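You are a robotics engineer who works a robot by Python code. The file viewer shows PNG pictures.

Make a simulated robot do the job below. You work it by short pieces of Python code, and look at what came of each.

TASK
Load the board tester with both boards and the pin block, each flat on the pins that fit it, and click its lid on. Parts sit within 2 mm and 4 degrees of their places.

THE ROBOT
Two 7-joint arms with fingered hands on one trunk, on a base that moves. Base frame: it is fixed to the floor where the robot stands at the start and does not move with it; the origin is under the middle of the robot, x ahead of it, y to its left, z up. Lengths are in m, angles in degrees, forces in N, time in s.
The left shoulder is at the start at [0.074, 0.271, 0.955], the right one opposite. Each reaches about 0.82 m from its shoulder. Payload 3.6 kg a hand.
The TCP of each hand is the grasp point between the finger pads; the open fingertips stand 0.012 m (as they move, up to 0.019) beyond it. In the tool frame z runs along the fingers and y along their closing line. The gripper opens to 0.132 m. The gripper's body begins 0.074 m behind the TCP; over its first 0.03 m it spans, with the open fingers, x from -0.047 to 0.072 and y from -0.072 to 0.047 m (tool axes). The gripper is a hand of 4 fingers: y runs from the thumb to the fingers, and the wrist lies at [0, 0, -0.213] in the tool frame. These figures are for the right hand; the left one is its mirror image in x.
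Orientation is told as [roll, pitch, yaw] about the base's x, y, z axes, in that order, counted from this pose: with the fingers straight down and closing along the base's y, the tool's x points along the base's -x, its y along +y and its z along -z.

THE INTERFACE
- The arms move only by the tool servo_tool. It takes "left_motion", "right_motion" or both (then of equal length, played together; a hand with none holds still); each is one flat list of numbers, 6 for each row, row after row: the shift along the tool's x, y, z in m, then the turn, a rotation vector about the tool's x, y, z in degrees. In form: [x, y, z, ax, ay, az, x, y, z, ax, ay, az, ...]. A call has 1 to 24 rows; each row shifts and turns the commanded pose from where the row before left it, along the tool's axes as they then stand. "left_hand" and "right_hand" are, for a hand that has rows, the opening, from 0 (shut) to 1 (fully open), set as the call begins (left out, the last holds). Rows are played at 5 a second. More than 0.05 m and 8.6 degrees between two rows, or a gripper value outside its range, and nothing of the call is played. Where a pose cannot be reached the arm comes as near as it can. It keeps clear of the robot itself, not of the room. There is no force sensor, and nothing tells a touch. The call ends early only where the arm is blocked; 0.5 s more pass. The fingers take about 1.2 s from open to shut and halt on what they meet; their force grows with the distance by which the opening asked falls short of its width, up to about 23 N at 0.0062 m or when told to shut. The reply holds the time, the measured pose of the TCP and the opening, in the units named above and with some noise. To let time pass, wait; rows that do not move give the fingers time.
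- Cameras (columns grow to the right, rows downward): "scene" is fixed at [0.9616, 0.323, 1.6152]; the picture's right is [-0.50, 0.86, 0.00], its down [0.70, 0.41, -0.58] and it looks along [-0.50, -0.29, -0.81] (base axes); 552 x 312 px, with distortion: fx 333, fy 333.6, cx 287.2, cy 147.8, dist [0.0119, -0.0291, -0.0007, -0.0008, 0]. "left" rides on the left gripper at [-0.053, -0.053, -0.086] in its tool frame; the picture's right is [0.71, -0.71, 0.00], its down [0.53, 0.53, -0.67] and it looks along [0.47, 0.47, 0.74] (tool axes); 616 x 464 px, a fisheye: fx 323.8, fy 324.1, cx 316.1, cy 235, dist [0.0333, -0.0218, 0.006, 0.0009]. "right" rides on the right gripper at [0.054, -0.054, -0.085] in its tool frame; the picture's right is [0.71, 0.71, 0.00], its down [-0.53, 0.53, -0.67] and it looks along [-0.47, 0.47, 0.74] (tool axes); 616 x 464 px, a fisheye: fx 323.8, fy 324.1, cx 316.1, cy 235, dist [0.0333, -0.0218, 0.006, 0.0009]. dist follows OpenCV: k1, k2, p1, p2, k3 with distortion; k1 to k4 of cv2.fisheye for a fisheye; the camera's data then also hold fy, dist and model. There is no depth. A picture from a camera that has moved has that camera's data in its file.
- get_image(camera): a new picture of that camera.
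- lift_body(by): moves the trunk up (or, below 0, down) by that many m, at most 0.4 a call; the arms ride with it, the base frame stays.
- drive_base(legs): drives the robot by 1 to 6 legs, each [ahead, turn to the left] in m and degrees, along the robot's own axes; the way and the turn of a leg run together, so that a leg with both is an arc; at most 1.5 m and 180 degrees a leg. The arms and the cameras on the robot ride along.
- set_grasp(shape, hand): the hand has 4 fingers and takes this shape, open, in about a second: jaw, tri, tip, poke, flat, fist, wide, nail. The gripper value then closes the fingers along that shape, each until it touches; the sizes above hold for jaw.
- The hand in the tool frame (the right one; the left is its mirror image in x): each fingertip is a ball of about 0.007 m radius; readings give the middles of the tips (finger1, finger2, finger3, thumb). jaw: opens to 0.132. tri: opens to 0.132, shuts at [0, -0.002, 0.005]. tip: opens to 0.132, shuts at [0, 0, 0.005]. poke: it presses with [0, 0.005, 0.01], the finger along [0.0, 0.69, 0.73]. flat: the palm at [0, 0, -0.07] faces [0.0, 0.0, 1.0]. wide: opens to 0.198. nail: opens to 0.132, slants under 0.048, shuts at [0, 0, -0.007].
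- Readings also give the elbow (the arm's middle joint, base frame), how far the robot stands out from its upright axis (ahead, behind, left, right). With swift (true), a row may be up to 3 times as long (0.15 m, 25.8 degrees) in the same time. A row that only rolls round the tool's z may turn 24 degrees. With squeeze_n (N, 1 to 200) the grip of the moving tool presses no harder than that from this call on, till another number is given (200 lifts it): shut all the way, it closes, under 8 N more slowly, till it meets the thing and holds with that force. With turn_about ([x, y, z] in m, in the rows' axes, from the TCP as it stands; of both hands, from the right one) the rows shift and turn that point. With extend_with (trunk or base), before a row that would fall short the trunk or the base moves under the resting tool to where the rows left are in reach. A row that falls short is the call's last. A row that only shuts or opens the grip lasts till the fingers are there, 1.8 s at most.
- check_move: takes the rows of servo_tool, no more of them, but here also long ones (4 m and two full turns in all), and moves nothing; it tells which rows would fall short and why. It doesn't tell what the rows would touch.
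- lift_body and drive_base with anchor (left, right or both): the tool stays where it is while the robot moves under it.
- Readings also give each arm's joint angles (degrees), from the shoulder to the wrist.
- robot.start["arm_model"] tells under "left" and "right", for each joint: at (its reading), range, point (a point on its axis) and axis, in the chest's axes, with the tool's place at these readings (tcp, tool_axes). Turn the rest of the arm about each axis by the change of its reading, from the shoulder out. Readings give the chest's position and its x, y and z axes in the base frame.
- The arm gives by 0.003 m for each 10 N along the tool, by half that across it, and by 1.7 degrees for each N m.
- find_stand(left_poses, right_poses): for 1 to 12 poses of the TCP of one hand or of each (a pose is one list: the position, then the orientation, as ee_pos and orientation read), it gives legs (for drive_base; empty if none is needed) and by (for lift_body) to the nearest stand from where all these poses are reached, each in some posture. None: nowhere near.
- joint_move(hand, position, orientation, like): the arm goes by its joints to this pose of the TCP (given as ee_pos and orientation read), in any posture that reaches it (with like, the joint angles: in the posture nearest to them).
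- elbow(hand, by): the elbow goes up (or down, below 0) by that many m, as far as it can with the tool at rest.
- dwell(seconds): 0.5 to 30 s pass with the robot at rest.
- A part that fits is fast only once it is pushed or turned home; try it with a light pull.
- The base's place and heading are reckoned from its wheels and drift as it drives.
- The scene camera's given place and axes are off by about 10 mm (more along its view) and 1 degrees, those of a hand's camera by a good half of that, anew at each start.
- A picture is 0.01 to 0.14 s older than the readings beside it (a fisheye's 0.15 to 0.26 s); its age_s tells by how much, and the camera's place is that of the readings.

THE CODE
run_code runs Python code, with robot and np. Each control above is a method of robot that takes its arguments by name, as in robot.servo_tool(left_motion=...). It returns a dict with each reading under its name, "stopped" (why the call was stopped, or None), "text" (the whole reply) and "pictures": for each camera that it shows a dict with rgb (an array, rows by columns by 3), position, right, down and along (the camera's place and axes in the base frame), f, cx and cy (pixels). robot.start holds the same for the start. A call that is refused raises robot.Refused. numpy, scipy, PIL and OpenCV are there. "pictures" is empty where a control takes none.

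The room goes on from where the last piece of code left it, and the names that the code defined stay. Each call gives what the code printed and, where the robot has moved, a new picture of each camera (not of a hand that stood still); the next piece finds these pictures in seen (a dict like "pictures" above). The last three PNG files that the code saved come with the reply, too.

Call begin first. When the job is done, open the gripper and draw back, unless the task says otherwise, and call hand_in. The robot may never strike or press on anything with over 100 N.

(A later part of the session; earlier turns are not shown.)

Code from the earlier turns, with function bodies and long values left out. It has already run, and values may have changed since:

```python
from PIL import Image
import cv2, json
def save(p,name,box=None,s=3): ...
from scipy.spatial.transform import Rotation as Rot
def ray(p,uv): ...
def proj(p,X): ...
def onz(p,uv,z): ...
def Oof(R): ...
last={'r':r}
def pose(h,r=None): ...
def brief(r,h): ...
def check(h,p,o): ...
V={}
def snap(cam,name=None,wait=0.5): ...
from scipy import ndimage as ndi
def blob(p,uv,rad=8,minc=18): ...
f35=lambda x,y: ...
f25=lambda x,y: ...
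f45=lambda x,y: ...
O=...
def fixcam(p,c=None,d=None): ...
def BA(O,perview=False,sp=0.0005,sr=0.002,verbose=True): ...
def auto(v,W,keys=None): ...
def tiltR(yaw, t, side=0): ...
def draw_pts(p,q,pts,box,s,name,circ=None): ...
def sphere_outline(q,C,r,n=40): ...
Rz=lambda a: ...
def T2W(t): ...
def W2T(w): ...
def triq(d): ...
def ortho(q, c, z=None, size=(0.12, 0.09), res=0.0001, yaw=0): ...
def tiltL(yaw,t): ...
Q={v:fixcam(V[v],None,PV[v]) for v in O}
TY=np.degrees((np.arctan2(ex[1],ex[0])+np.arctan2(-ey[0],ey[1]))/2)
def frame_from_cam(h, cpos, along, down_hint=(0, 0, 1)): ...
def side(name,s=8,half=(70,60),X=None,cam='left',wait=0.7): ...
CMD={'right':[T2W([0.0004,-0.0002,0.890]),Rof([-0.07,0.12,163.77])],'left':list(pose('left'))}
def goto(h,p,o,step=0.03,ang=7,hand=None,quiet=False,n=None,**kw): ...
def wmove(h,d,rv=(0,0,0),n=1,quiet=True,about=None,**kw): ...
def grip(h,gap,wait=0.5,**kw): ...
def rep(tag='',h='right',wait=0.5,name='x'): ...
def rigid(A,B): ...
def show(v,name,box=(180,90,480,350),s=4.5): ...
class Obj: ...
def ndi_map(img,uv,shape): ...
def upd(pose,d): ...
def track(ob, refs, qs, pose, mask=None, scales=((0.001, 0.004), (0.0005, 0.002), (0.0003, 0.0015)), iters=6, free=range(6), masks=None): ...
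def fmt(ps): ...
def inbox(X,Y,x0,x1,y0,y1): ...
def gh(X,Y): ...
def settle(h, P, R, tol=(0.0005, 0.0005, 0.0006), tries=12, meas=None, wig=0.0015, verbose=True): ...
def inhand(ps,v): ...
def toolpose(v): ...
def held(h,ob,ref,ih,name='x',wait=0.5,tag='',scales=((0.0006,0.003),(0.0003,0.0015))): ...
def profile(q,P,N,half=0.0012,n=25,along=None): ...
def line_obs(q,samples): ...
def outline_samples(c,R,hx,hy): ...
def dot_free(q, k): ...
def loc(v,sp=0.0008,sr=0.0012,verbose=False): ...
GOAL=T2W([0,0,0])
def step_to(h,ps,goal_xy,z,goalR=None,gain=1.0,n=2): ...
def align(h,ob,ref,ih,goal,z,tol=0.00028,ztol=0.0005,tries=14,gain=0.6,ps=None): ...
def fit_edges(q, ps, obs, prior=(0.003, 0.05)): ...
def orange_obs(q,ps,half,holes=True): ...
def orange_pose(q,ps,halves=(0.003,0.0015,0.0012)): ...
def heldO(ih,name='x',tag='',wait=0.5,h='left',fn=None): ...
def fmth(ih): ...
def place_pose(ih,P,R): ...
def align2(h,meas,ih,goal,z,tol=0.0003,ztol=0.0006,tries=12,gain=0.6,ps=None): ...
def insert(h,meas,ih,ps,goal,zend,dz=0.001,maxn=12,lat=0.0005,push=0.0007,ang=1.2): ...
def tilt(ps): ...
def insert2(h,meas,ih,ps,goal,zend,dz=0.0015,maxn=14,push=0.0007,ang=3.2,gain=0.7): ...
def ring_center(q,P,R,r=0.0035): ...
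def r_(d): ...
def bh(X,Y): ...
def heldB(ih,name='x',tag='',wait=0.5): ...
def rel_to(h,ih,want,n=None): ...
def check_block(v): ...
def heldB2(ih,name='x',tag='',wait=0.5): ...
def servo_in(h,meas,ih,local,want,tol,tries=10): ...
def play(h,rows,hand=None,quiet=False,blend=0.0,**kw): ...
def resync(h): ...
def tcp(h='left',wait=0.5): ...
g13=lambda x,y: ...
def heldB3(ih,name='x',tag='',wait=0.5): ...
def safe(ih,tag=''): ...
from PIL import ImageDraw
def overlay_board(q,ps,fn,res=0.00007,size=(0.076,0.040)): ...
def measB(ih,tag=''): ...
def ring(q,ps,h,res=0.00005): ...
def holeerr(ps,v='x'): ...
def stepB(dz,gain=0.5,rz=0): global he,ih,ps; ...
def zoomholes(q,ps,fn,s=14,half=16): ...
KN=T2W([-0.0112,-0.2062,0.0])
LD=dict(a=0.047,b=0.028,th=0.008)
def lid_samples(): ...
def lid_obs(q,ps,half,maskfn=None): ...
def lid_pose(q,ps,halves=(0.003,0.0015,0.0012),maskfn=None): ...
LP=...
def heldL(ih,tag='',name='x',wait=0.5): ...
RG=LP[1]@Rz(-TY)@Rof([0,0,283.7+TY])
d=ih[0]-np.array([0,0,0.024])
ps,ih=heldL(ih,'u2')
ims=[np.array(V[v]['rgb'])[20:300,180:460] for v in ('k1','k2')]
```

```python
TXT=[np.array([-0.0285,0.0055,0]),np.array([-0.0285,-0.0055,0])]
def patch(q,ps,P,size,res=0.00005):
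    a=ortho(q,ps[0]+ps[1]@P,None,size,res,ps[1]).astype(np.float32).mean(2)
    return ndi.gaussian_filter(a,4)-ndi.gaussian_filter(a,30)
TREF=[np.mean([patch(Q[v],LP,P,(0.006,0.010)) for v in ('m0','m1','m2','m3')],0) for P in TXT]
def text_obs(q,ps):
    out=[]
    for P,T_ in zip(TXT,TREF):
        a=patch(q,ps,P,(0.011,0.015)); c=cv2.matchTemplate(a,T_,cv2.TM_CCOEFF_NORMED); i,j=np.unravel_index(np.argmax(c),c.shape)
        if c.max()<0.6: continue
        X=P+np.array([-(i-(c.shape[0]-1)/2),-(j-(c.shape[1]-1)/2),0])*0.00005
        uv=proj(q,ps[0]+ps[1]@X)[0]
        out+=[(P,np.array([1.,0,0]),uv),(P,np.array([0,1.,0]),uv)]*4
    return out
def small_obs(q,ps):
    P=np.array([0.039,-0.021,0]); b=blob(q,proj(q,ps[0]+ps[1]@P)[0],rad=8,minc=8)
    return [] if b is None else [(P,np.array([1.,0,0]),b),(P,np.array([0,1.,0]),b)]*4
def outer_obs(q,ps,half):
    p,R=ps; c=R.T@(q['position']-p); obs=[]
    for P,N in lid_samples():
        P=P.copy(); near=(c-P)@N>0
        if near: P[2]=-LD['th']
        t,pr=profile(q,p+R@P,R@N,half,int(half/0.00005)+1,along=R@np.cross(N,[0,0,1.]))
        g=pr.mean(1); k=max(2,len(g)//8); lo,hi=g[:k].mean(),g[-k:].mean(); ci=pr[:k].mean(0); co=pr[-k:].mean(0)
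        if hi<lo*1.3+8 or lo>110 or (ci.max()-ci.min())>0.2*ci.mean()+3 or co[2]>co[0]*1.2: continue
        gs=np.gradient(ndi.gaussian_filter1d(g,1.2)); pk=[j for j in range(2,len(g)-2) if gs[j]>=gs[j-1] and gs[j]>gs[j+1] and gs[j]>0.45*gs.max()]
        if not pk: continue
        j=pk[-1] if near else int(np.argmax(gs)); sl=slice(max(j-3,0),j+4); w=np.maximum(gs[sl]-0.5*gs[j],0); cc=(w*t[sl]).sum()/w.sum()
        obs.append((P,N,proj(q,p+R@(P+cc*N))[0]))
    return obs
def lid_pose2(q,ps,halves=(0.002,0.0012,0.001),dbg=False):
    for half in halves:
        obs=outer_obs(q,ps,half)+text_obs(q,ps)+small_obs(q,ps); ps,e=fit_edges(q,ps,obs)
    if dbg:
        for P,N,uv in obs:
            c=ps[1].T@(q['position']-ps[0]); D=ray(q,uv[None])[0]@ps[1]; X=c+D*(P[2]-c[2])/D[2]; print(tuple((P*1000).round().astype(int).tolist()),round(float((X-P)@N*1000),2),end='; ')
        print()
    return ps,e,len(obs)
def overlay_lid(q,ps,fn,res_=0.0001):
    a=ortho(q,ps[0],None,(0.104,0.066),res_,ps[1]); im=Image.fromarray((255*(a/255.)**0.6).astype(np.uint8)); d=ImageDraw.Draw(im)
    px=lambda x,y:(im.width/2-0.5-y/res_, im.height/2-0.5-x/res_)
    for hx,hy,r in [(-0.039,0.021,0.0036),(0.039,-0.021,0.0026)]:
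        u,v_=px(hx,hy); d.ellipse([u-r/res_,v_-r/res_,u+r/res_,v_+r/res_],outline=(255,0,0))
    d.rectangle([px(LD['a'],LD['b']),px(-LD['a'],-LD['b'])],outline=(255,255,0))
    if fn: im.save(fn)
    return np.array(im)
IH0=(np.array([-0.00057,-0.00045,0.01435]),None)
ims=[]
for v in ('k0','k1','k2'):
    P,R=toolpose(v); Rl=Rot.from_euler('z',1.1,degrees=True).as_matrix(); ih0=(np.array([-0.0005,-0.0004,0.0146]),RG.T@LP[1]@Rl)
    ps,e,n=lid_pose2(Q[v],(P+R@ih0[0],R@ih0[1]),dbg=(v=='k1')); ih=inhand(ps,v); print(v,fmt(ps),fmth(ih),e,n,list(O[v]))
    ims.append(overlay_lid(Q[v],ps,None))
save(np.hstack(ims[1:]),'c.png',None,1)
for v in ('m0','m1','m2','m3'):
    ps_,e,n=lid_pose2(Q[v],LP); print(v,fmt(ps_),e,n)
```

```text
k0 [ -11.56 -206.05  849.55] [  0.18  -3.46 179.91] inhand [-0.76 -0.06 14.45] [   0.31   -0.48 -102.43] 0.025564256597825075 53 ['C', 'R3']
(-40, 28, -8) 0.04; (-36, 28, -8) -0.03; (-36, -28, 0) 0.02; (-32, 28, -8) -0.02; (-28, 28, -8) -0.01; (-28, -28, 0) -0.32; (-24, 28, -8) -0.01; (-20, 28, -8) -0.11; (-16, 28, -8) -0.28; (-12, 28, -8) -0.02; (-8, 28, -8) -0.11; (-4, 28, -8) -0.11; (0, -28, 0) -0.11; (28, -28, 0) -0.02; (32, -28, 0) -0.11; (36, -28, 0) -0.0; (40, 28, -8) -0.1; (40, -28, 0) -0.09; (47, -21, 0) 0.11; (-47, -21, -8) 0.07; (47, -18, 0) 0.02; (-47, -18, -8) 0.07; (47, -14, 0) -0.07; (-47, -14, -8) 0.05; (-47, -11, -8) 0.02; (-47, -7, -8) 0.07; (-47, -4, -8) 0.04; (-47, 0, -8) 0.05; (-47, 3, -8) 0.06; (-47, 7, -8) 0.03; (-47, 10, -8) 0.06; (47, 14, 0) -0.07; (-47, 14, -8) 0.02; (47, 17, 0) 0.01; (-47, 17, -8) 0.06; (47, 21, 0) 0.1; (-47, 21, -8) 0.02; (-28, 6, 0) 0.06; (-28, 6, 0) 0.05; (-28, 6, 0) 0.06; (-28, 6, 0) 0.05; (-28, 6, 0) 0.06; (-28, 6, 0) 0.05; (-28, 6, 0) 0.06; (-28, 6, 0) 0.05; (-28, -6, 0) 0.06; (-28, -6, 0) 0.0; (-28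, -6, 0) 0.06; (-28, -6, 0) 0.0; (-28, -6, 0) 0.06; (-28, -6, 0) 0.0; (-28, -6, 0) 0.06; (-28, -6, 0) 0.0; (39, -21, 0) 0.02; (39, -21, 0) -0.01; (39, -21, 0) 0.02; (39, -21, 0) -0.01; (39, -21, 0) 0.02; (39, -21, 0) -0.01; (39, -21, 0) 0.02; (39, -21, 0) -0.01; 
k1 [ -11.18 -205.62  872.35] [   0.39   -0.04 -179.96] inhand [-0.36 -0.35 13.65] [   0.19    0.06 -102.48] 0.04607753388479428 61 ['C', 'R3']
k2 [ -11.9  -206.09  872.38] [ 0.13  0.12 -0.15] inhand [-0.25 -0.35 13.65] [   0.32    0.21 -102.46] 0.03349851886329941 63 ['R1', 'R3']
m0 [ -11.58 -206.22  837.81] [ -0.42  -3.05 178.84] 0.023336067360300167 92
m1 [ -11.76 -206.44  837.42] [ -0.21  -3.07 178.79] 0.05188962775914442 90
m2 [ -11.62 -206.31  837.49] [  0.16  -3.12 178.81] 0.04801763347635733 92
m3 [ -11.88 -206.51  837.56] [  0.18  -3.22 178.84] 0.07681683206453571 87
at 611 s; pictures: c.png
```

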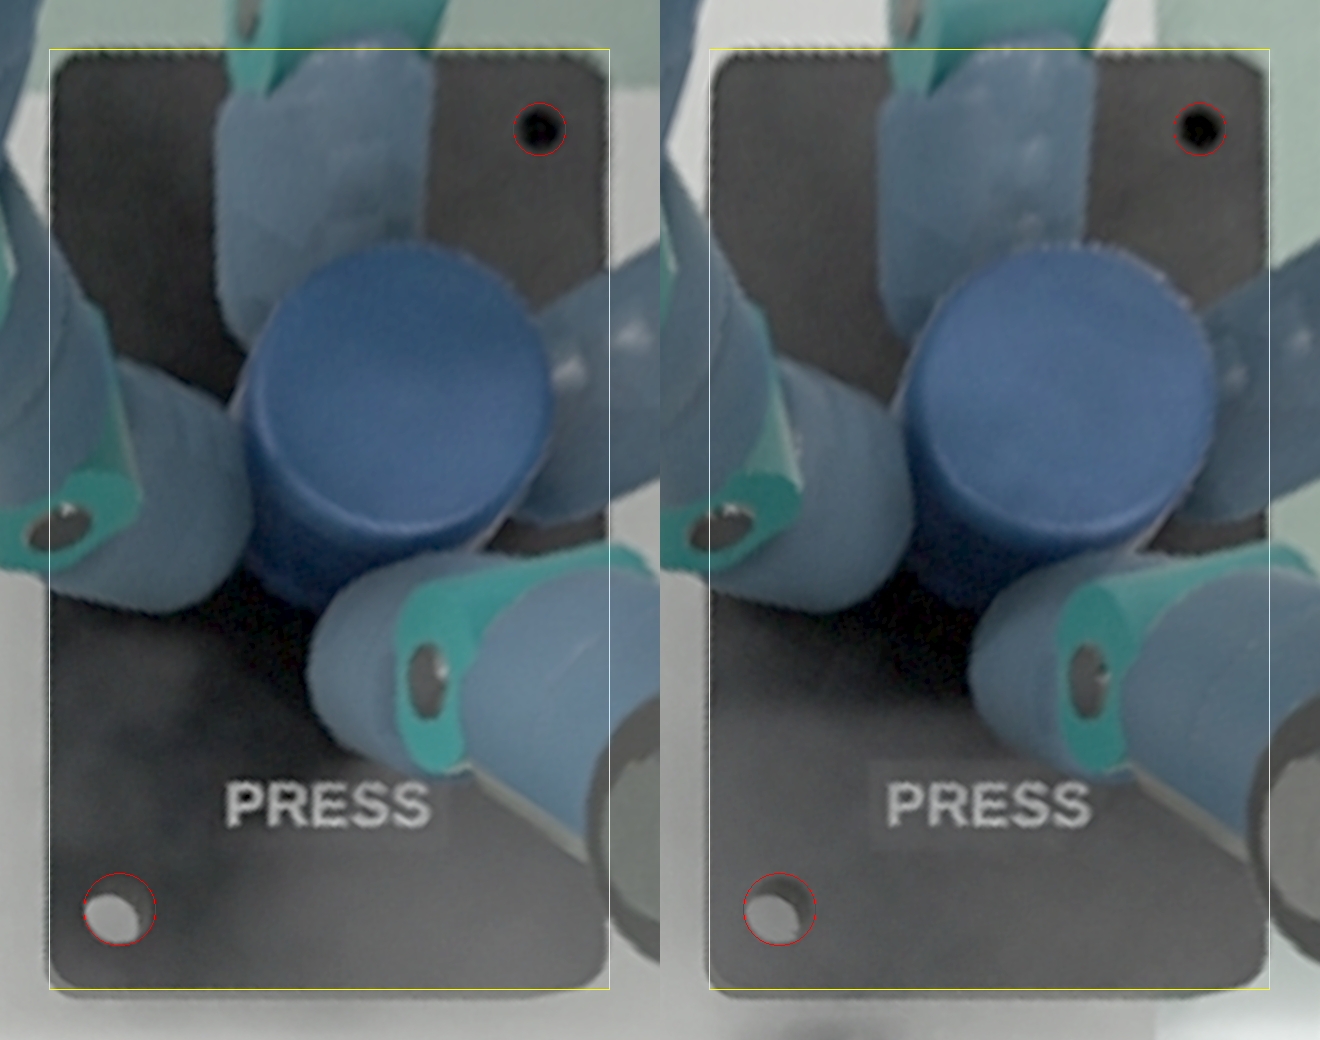

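```python
ps,e,n=lid_pose2(Q['k2'],ps); LIH=inhand(ps,'k2'); ih=LIH
def heldL(ih,tag='',name='x',wait=0.5): return heldO(ih,name=name,tag=tag,wait=wait,h='right',fn=lid_pose2)
goto('right',KN+[0,0,0.90],[0,0,266],quiet=True)
goto('right',T2W([0,0,0.90]),[0,0,266.1],step=0.02)
ps,ih=heldL(LIH,'over')
save((255*(V['x']['rgb']/255.)**0.7).astype(np.uint8),'a.png',(150,0,500,340),3)
snap('left','sv',0); loc('sv',verbose=True); uv=proj(Q['sv'],T2W([0,0,0.86]))[0]
save(np.rot90(V['sv']['rgb'][int(uv[1]-55):int(uv[1]+45),int(uv[0]-80):int(uv[0]+80)],2).copy(),'b.png',None,8)
```

```text
right t 614.8 pos [0.6794, 0.0973, 0.9022] ori [0.1, -0.1, -94.2] gap 0.0204 q [89.7, 15.5, -84.8, 76.2, -89.2, 78.1, -113.1] stop None
over cmd [ -0.  -0. 900.] tcp [  0.75   0.96 901.76] obj [  0.53   0.68 888.22] [ 0.36  0.26 -0.24] inhand [-0.18 -0.3  13.53] [   0.48    0.42 -102.48] fit 0.04 52 gap 0.0204 ['B', 'L3', 'R1', 'R2', 'R3']
sv ['B', 'L1'] lines 0 d [0.25 0.02 0.43] [-0.02 -0.    0.  ] res [ 0.3  0.8 -0.2 -0.6]
at 615 s; pictures: scene, right, a.png, b.png
```

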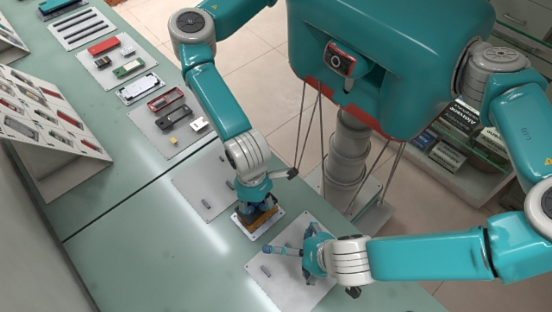

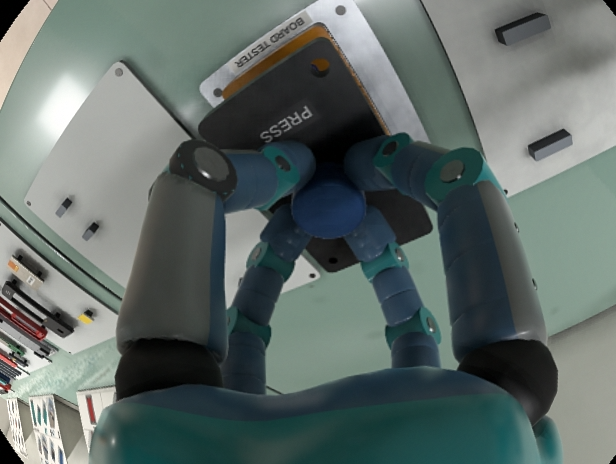

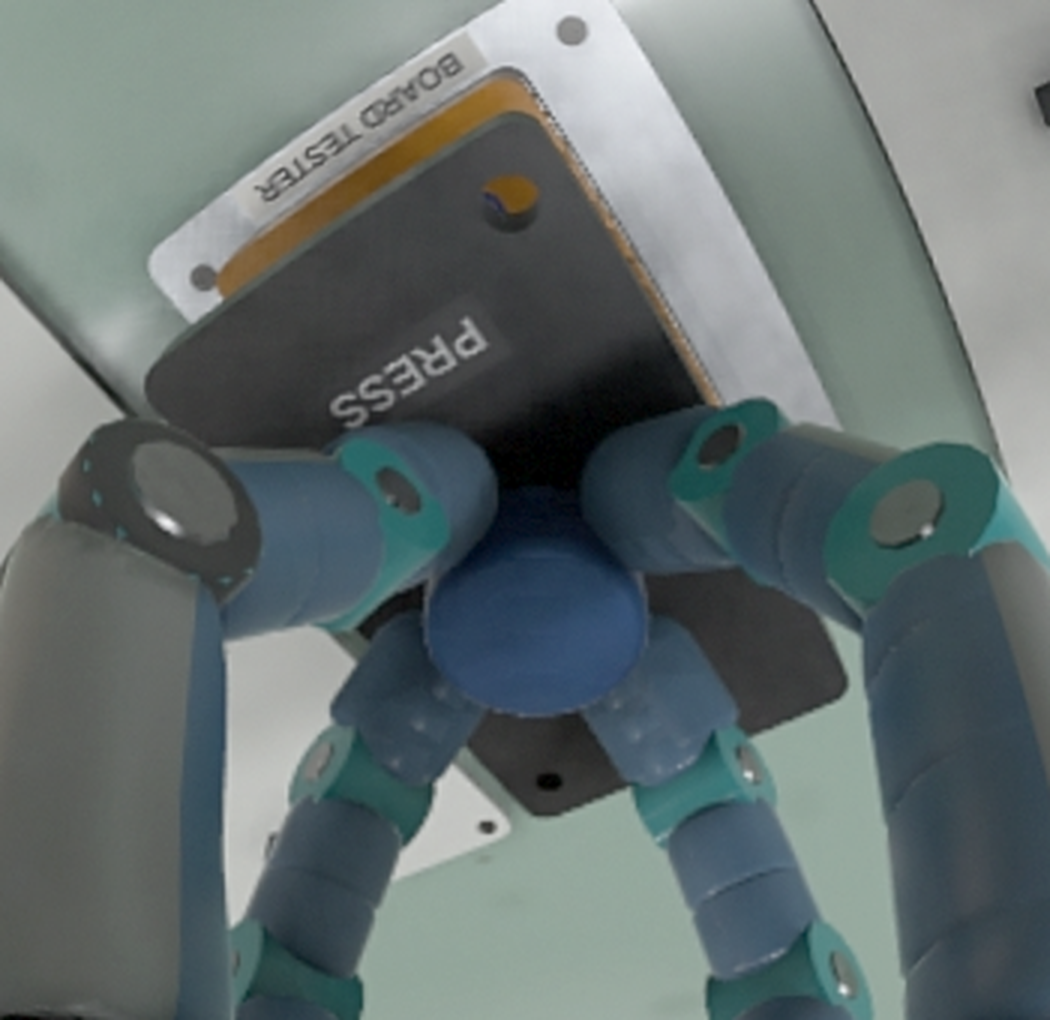

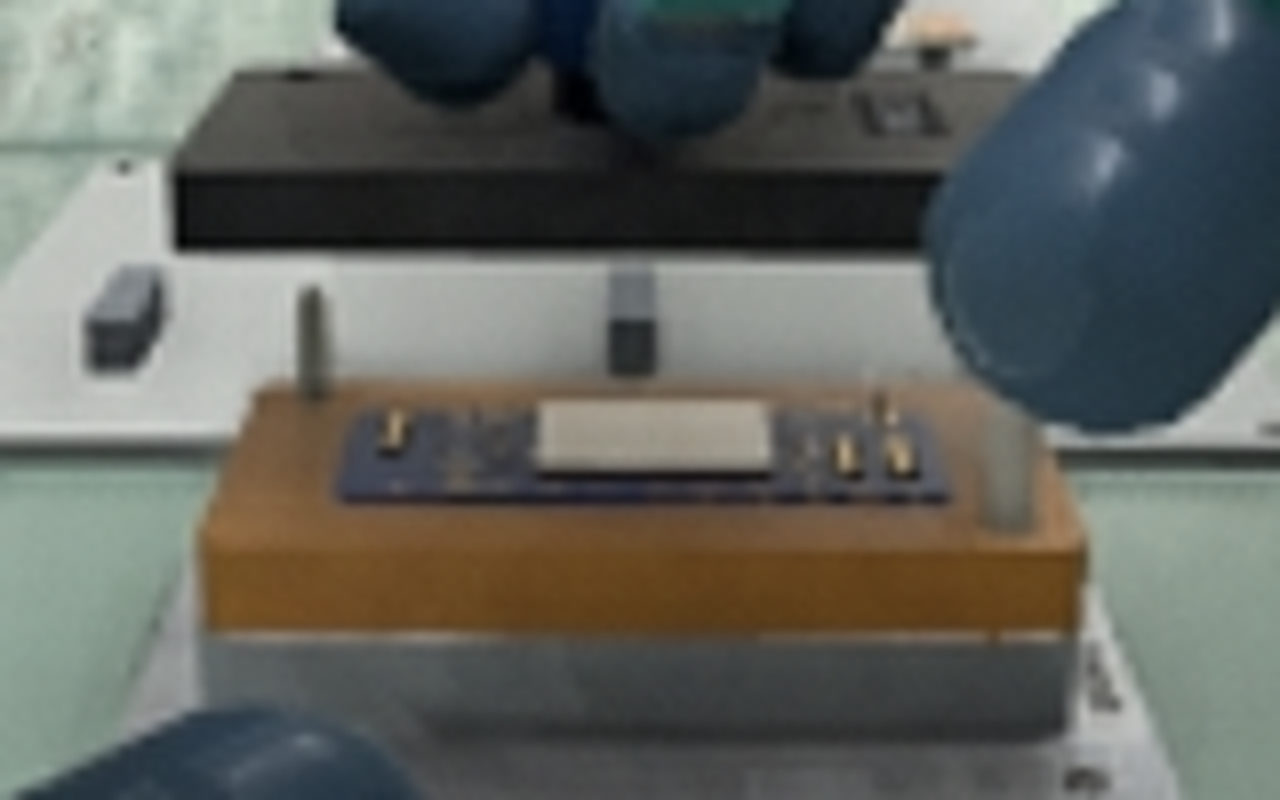

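```python
last['r']=robot.set_grasp(shape='jaw',hand='left'); grip('left',0.132,squeeze_n=10)
def fixedL(ih,tag='',name='x',wait=0.5):
    snap('right',name,wait); loc(name); P,R=toolpose(name); ps=(P+R@LIH[0],R@LIH[1])
    # motion of the lid in the hand: printed word and small hole, against the first fit
    ob=text_obs(Q[name],ps)[::8]+small_obs(Q[name],ps)[:1]; out=[]
    for Pp,N,uv in ob:
        out.append(((onz(Q[name],uv,(ps[0]+ps[1]@Pp)[2])[0]-ps[0])@ps[1]-Pp)[:2]*1000)
    print(tag,'cmd',(W2T(CMD['right'][0])*1000).round(1),'lid',fmt(ps),'slip',np.round(out,2).tolist(),'gap',last['r']['right_finger_gap'],list(O[name]))
    return ps,LIH
def sideview(fn='b.png',name='sv',wait=0):
    snap('left',name,wait); loc(name); q=Q[name]
    # rectified on the plane of the left faces (y=+28): x to the left, z up
    Rm=Rz(TY)@np.array([[0,1,0],[0,0,1],[1,0,0.]]); res_=0.0001
    a=ortho(q,T2W([0,0.028,0.855]),None,(0.066,0.12),res_,Rm); im=Image.fromarray((255*(a/255.)**0.7).astype(np.uint8)); d=ImageDraw.Draw(im)
    for z in range(825,890,5):
        y=im.height/2-0.5-(z/1000-0.855)/res_; d.line([0,y,25,y],fill=(255,0,0)); d.text((28,y-5),str(z),fill=(255,0,0))
    if fn: im.save(fn)
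    out=[]
    for x in (0.033,0.0,-0.028):
        col=int(im.width/2-x/res_); g=a[:,col-40:col+40].astype(float).mean(1); gl=np.log(g+8)
        gs=np.abs(np.gradient(ndi.gaussian_filter1d(gl,3,axis=0),axis=0)).sum(1)
        pk=[j for j in range(1,len(gs)-1) if gs[j]>gs[j-1] and gs[j]>=gs[j+1] and gs[j]>0.03]
        out.append([round((0.855+(im.height/2-0.5-j)*res_)*1000,1) for j in pk]); print('  side x',x,out[-1])
    return a
e=(ps[0]-GOAL)@Rz(TY); print(GOAL,W2T(GOAL))
wmove('right',[-e[0],-e[1],0.873-ps[0][2]],rv=(-0.25,-0.1,0.2),n=6)
ps,ih=fixedL(ih,'low')
a=sideview()
save((255*(V['x']['rgb']/255.)**0.7).astype(np.uint8),'a.png',(250,10,400,130),7)
```

```text
gap 0.1316 [[-0.0734, 0.0005, 0.0057], [-0.0004, 0.0722, 0.0066], [0.0731, -0.0005, 0.0055], [0.0, -0.0732, 0.0051]]
[0.6792 0.0975 0.    ] [0. 0. 0.]
low cmd [ -0.5  -0.7 884.8] lid [  0.05  -0.21 873.29] [ 0.18  0.16 -0.17] slip [[0.07, -0.05], [0.07, -0.1], [-0.05, 0.07]] gap 0.0204 ['B', 'L3', 'R1', 'R2', 'R3']
  side x 0.033 [886.0, 883.9, 873.1, 866.5, 865.0, 852.4, 838.5, 836.9, 826.1]
  side x 0.0 [887.4, 879.5, 875.8, 873.5, 864.0, 856.1, 855.1, 853.6, 852.6, 848.9, 847.8, 838.6, 827.8, 825.5]
  side x -0.028 [886.4, 878.5, 872.8, 866.9, 864.2, 861.4, 856.4, 855.2, 853.9, 852.6, 847.2, 838.6, 837.1, 828.1, 825.5]
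at 620 s; pictures: scene, right, left, b.png, a.png
```

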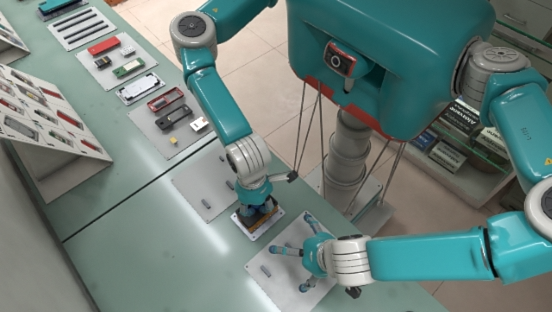

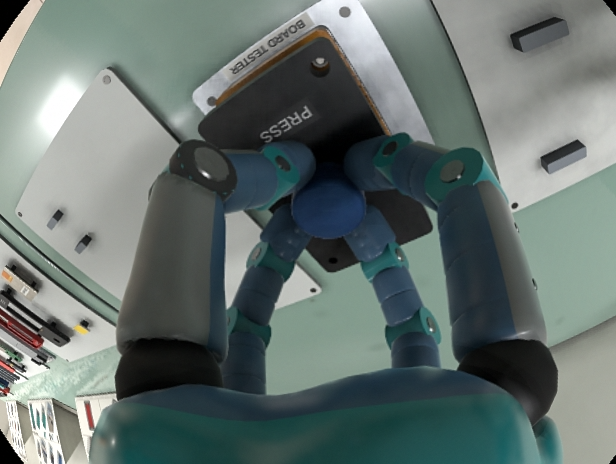

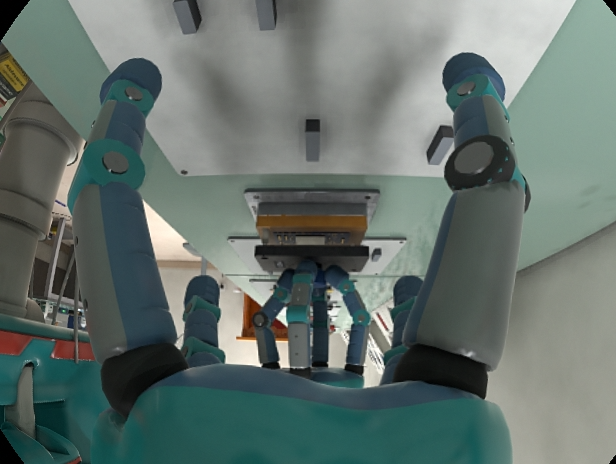

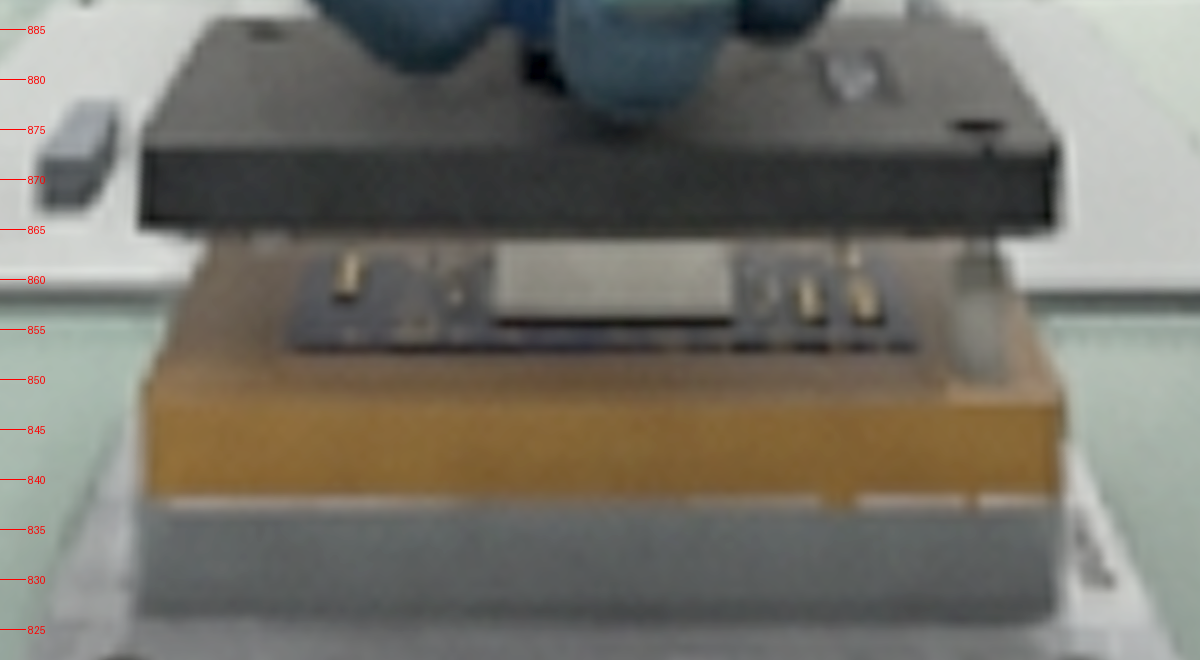

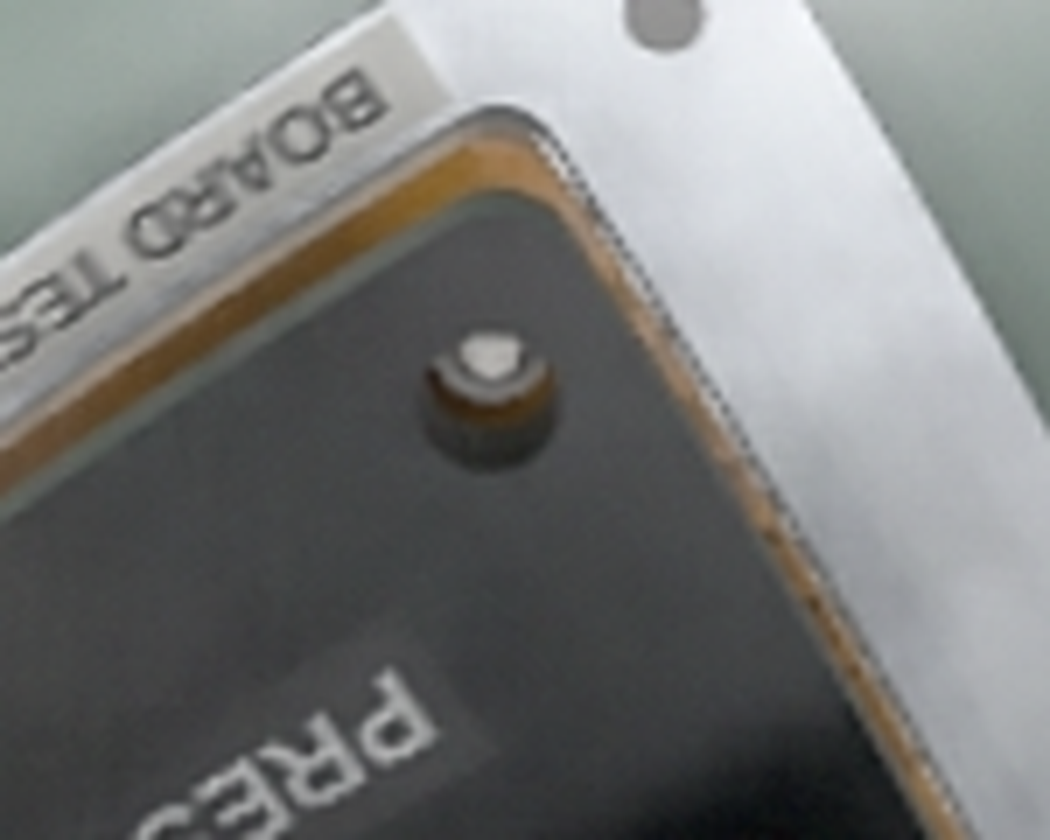

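```python
def slipof(name,ps):
    ob=text_obs(Q[name],ps)[::8]+small_obs(Q[name],ps)[:1]
    return max([np.abs(((onz(Q[name],uv,(ps[0]+ps[1]@Pp)[2])[0]-ps[0])@ps[1]-Pp)[:2]).max() for Pp,N,uv in ob] or [9])
for k in range(9):
    e=(ps[0]-GOAL)@Rz(TY)
    wmove('right',[-0.5*e[0],-0.5*e[1],-0.0015],n=2); ps,ih=fixedL(ih,k)
    if slipof('x',ps)>0.0006: print('slip'); break
    if ps[0][2]<0.8635: break
a=sideview()
save((255*(V['x']['rgb']/255.)**0.7).astype(np.uint8),'a.png',(150,0,500,340),3)
```

```text
0 cmd [ -0.6  -0.6 883.3] lid [  0.44  -0.69 871.19] [ 0.14  0.17 -0.19] slip [[0.07, -0.05], [0.07, -0.1], [-0.01, 0.08]] gap 0.0204 ['B', 'L3', 'R1', 'R2', 'R3']
1 cmd [ -0.8  -0.2 881.8] lid [  0.16  -0.39 870.3 ] [ 0.14  0.14 -0.17] slip [[0.07, -0.05], [0.07, -0.05], [-0.17, 0.17]] gap 0.0207 ['B', 'L3', 'R1', 'R2', 'R3']
2 cmd [ -0.9  -0.  880.3] lid [  0.29   0.19 868.36] [ 0.14  0.17 -0.19] slip [[0.07, -0.1], [0.07, -0.1], [-0.11, 0.16]] gap 0.0206 ['B', 'L3', 'R1', 'R2', 'R3']
3 cmd [ -1.   -0.1 878.8] lid [ -0.59   0.15 867.12] [ 0.18  0.15 -0.16] slip [[0.07, -0.05], [0.12, -0.05], [0.25, 0.09]] gap 0.0206 ['B', 'L3', 'R1', 'R2', 'R3']
4 cmd [ -0.7  -0.2 877.3] lid [ -0.67   0.06 865.36] [ 0.14  0.09 -0.17] slip [[0.17, 0.0], [0.17, 0.0], [0.43, 0.02]] gap 0.0207 ['B', 'L3', 'R1', 'R2', 'R3']
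5 cmd [ -0.4  -0.2 875.8] lid [ -0.56   0.47 863.54] [ 0.06  0.09 -0.19] slip [[0.07, -0.15], [0.12, -0.2], [1.05, -0.53]] gap 0.0207 ['B', 'L3', 'R1', 'R2', 'R3']
slip
  side x 0.033 [878.1, 877.0, 863.4, 862.4, 854.9, 847.5, 838.6, 836.9, 826.0]
  side x 0.0 [885.4, 877.0, 871.2, 862.5, 852.8, 850.1, 847.6, 838.6, 827.8, 825.5, 822.6]
  side x -0.028 [887.0, 882.8, 882.0, 878.1, 862.3, 861.1, 854.0, 852.9, 847.6, 838.8, 837.1, 827.9, 825.5]
at 629 s; pictures: scene, right, b.png, a.png
```

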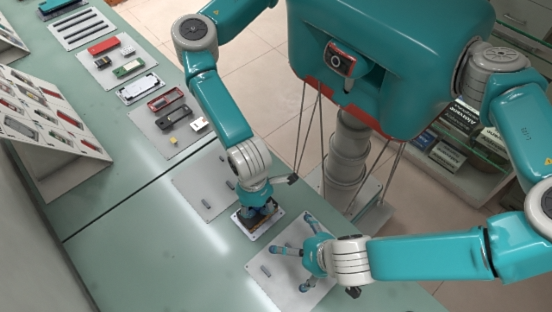

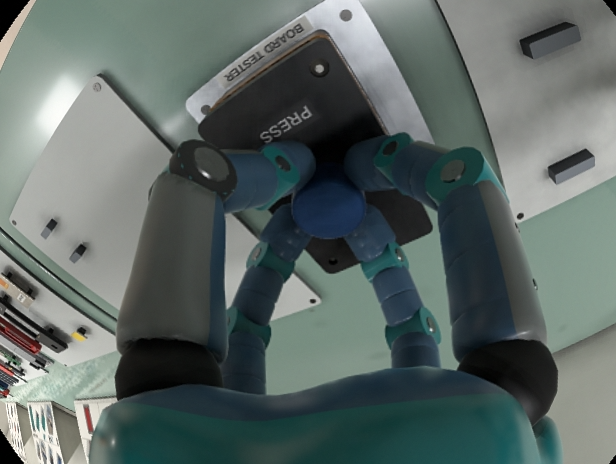

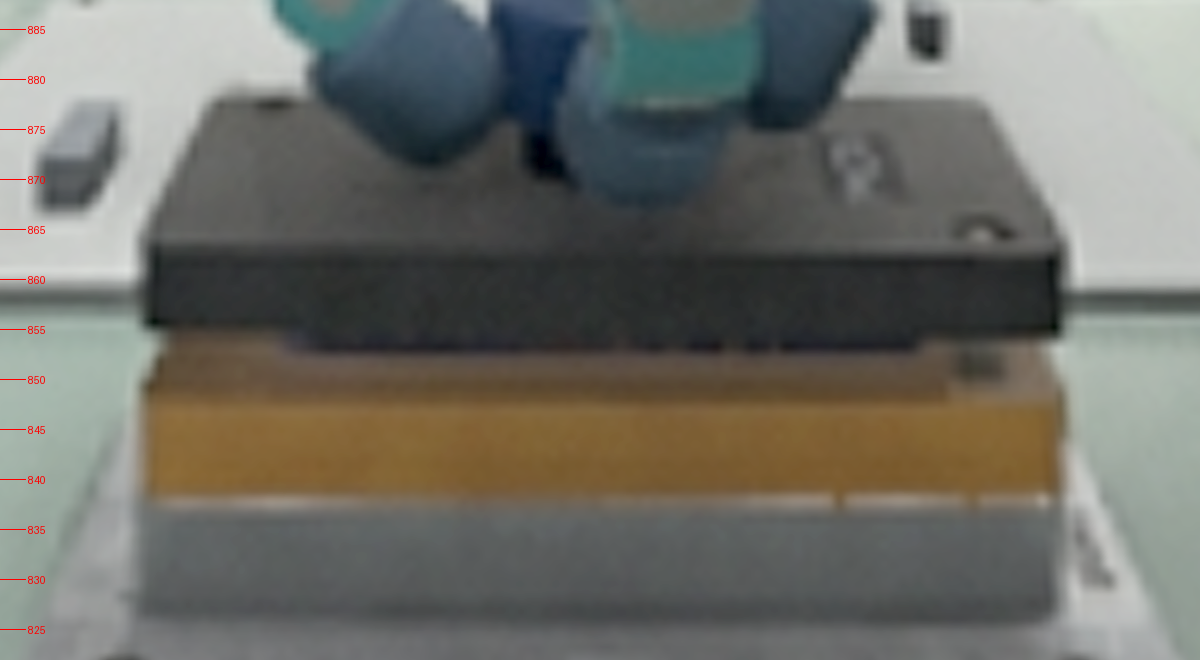

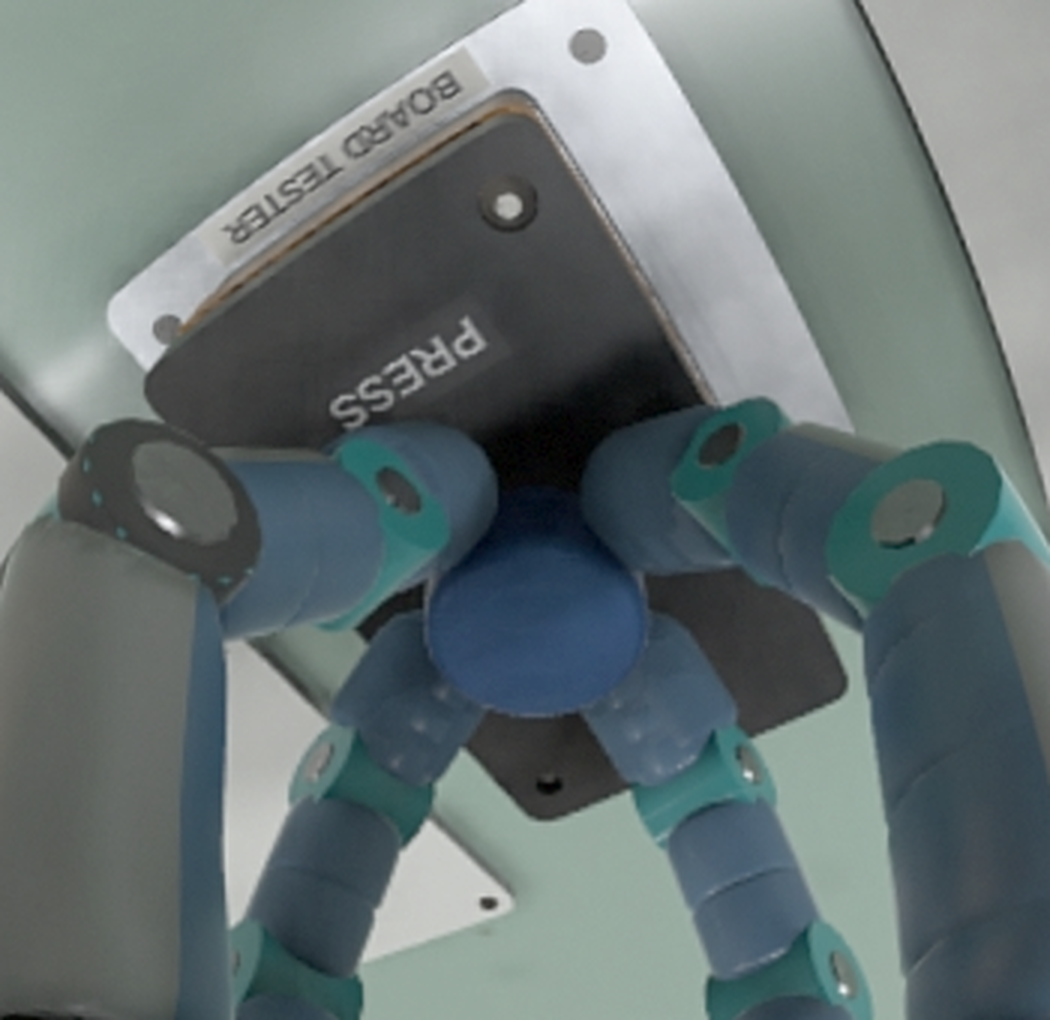

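```python
for k in range(3):
    e=(ps[0]-GOAL)@Rz(TY)
    wmove('right',[-0.5*e[0],-0.5*e[1],-0.0013],n=2); ps,ih=fixedL(ih,k); a=sideview()
save((255*(V['x']['rgb']/255.)**0.7).astype(np.uint8),'a.png',(150,0,500,340),3)
```

```text
0 cmd [ -0.1  -0.5 874.5] lid [ -0.48   0.3  861.66] [ 0.15  0.13 -0.17] slip [[0.07, -0.1], [0.12, -0.2]] gap 0.0212 ['B', 'L3', 'R1', 'R2', 'R3']
  side x 0.033 [882.4, 876.9, 861.1, 852.6, 850.1, 847.6, 838.6, 836.9, 825.9]
  side x 0.0 [883.1, 875.4, 861.3, 852.8, 850.0, 847.6, 838.5, 827.9, 825.5]
  side x -0.028 [886.4, 882.9, 877.0, 861.2, 852.8, 849.9, 847.6, 838.8, 837.2, 827.9, 825.5]
1 cmd [  0.1  -0.6 873.2] lid [  0.45  -0.28 860.36] [ 0.15  0.18 -0.18] slip [[0.02, -0.15], [0.07, -0.2]] gap 0.0212 ['B', 'L3', 'R1', 'R2', 'R3']
  side x 0.033 [880.6, 875.3, 873.0, 859.9, 858.4, 852.9, 851.3, 848.4, 847.5, 838.5, 836.9, 825.9]
  side x 0.0 [881.9, 874.4, 873.7, 860.0, 852.9, 851.4, 849.8, 847.6, 838.3, 827.9, 825.4]
  side x -0.028 [887.5, 885.4, 882.9, 882.0, 875.8, 874.6, 860.0, 858.6, 851.6, 849.8, 847.6, 838.6, 837.1, 828.0, 825.5]
2 cmd [ -0.1  -0.5 871.9] lid [  0.52   0.26 858.9 ] [ 0.17  0.14 -0.18] slip [[0.02, -0.15], [0.02, -0.2]] gap 0.0212 ['B', 'L3', 'R1', 'R3']
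  side x 0.033 [887.2, 879.5, 874.2, 858.2, 848.9, 838.1, 836.6, 826.0]
  side x 0.0 [880.4, 872.1, 865.6, 858.4, 849.4, 838.2, 836.6, 826.0]
  side x -0.028 [886.4, 883.9, 874.4, 866.0, 858.4, 849.9, 848.6, 847.3, 838.3, 836.8, 825.9]
at 633 s; pictures: scene, right, b.png, a.png
```

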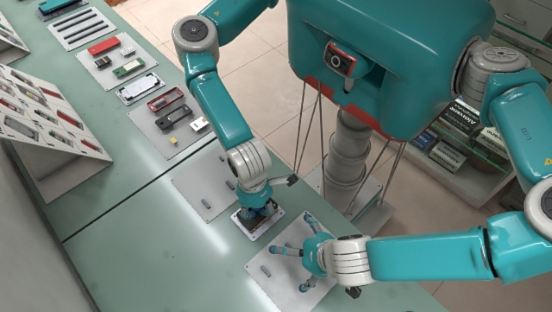

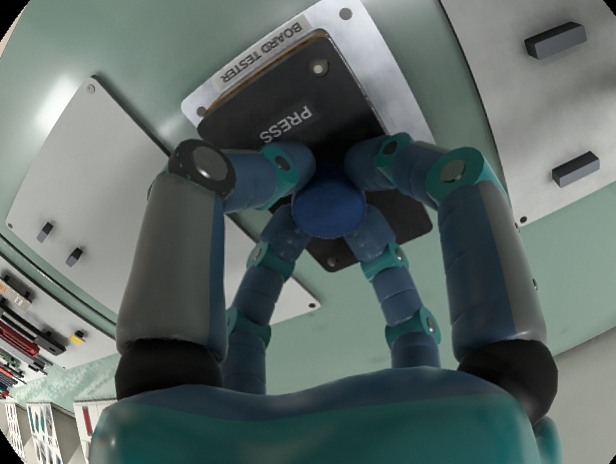

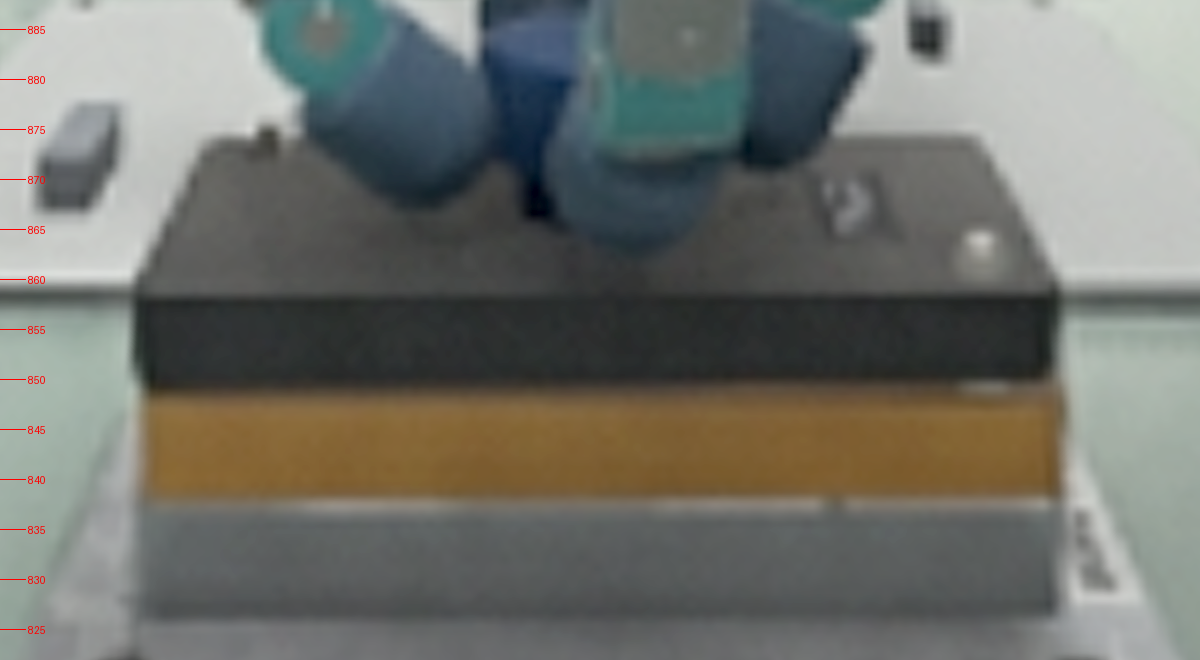

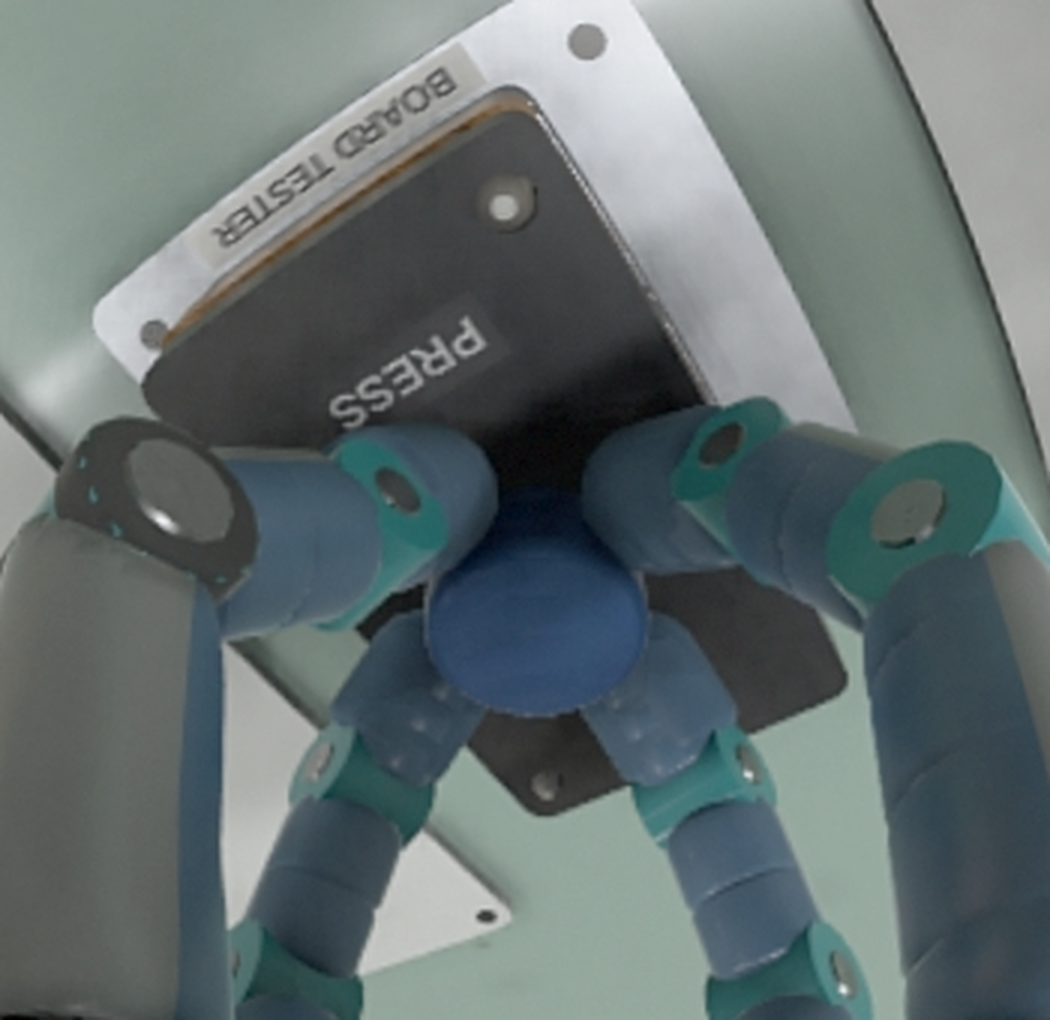

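```python
for k in range(4):
    e=(ps[0]-GOAL)@Rz(TY)
    wmove('right',[-0.4*e[0],-0.4*e[1],-0.001],n=2); ps,ih=fixedL(ih,k); a=sideview()
print(last['r']['right_fingertips'])
save((255*(V['x']['rgb']/255.)**0.7).astype(np.uint8),'a.png',(150,0,500,340),3)
```

```text
0 cmd [ -0.3  -0.6 870.9] lid [ -0.37  -0.4  858.68] [ 0.18  0.17 -0.19] slip [[0.07, -0.05], [0.12, -0.1]] gap 0.0213 ['B', 'L3', 'R1', 'R2', 'R3']
  side x 0.033 [887.4, 874.4, 872.0, 858.6, 849.8, 847.6, 838.6, 836.9, 825.9]
  side x 0.0 [886.4, 880.5, 872.3, 858.9, 849.9, 847.6, 838.6, 827.9, 825.4]
  side x -0.028 [886.4, 884.0, 874.8, 858.4, 850.0, 847.8, 846.3, 838.8, 837.1, 827.9, 825.5]
1 cmd [ -0.1  -0.4 869.9] lid [  0.04  -0.21 857.26] [ 0.14  0.17 -0.19] slip [[-0.03, -0.2], [0.07, -0.25]] gap 0.0212 ['B', 'L3', 'R1', 'R3']
  side x 0.033 [886.4, 878.3, 875.5, 872.8, 856.1, 854.9, 850.2, 848.8, 847.8, 838.6, 836.9, 826.2]
  side x 0.0 [885.4, 879.3, 871.0, 857.8, 850.3, 848.8, 847.8, 838.2, 827.8, 825.9]
  side x -0.028 [885.4, 873.3, 857.6, 849.4, 848.6, 847.8, 846.2, 838.6, 837.1, 828.0, 825.5]
2 cmd [ -0.2  -0.3 868.9] lid [ -0.17  -0.23 856.51] [ 0.13  0.01 -0.22] slip [[0.07, -0.2], [0.12, -0.25]] gap 0.0212 ['B', 'L3', 'R1', 'R3']
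  side x 0.033 [885.4, 878.0, 875.2, 872.9, 871.5, 857.0, 849.8, 848.6, 838.0, 836.6, 825.9]
  side x 0.0 [885.0, 879.0, 870.5, 857.1, 849.9, 848.6, 838.2, 836.6, 825.9]
  side x -0.028 [885.0, 873.0, 857.0, 856.1, 849.9, 848.6, 838.2, 836.8, 826.0]
3 cmd [ -0.1  -0.3 867.9] lid [ -0.17  -0.24 856.51] [ 0.13  0.01 -0.22] slip [[0.07, -0.2], [0.12, -0.25]] gap 0.0212 ['B', 'L3', 'R1', 'R3']
  side x 0.033 [885.2, 875.3, 873.0, 871.7, 857.0, 856.1, 849.9, 848.6, 838.2, 836.6, 826.0]
  side x 0.0 [885.0, 880.4, 879.1, 870.7, 857.3, 850.0, 848.6, 838.3, 836.6, 826.0]
  side x -0.028 [884.0, 872.9, 863.4, 856.0, 854.9, 850.0, 849.8, 848.6, 847.6, 838.3, 836.9, 826.0]
[[0.0173, -0.0008, 0.0053], [0.0001, 0.0167, 0.0048], [-0.0169, -0.0004, 0.0058], [-0.0001, -0.0163, 0.0054]]
at 639 s; pictures: scene, b.png, a.png
```

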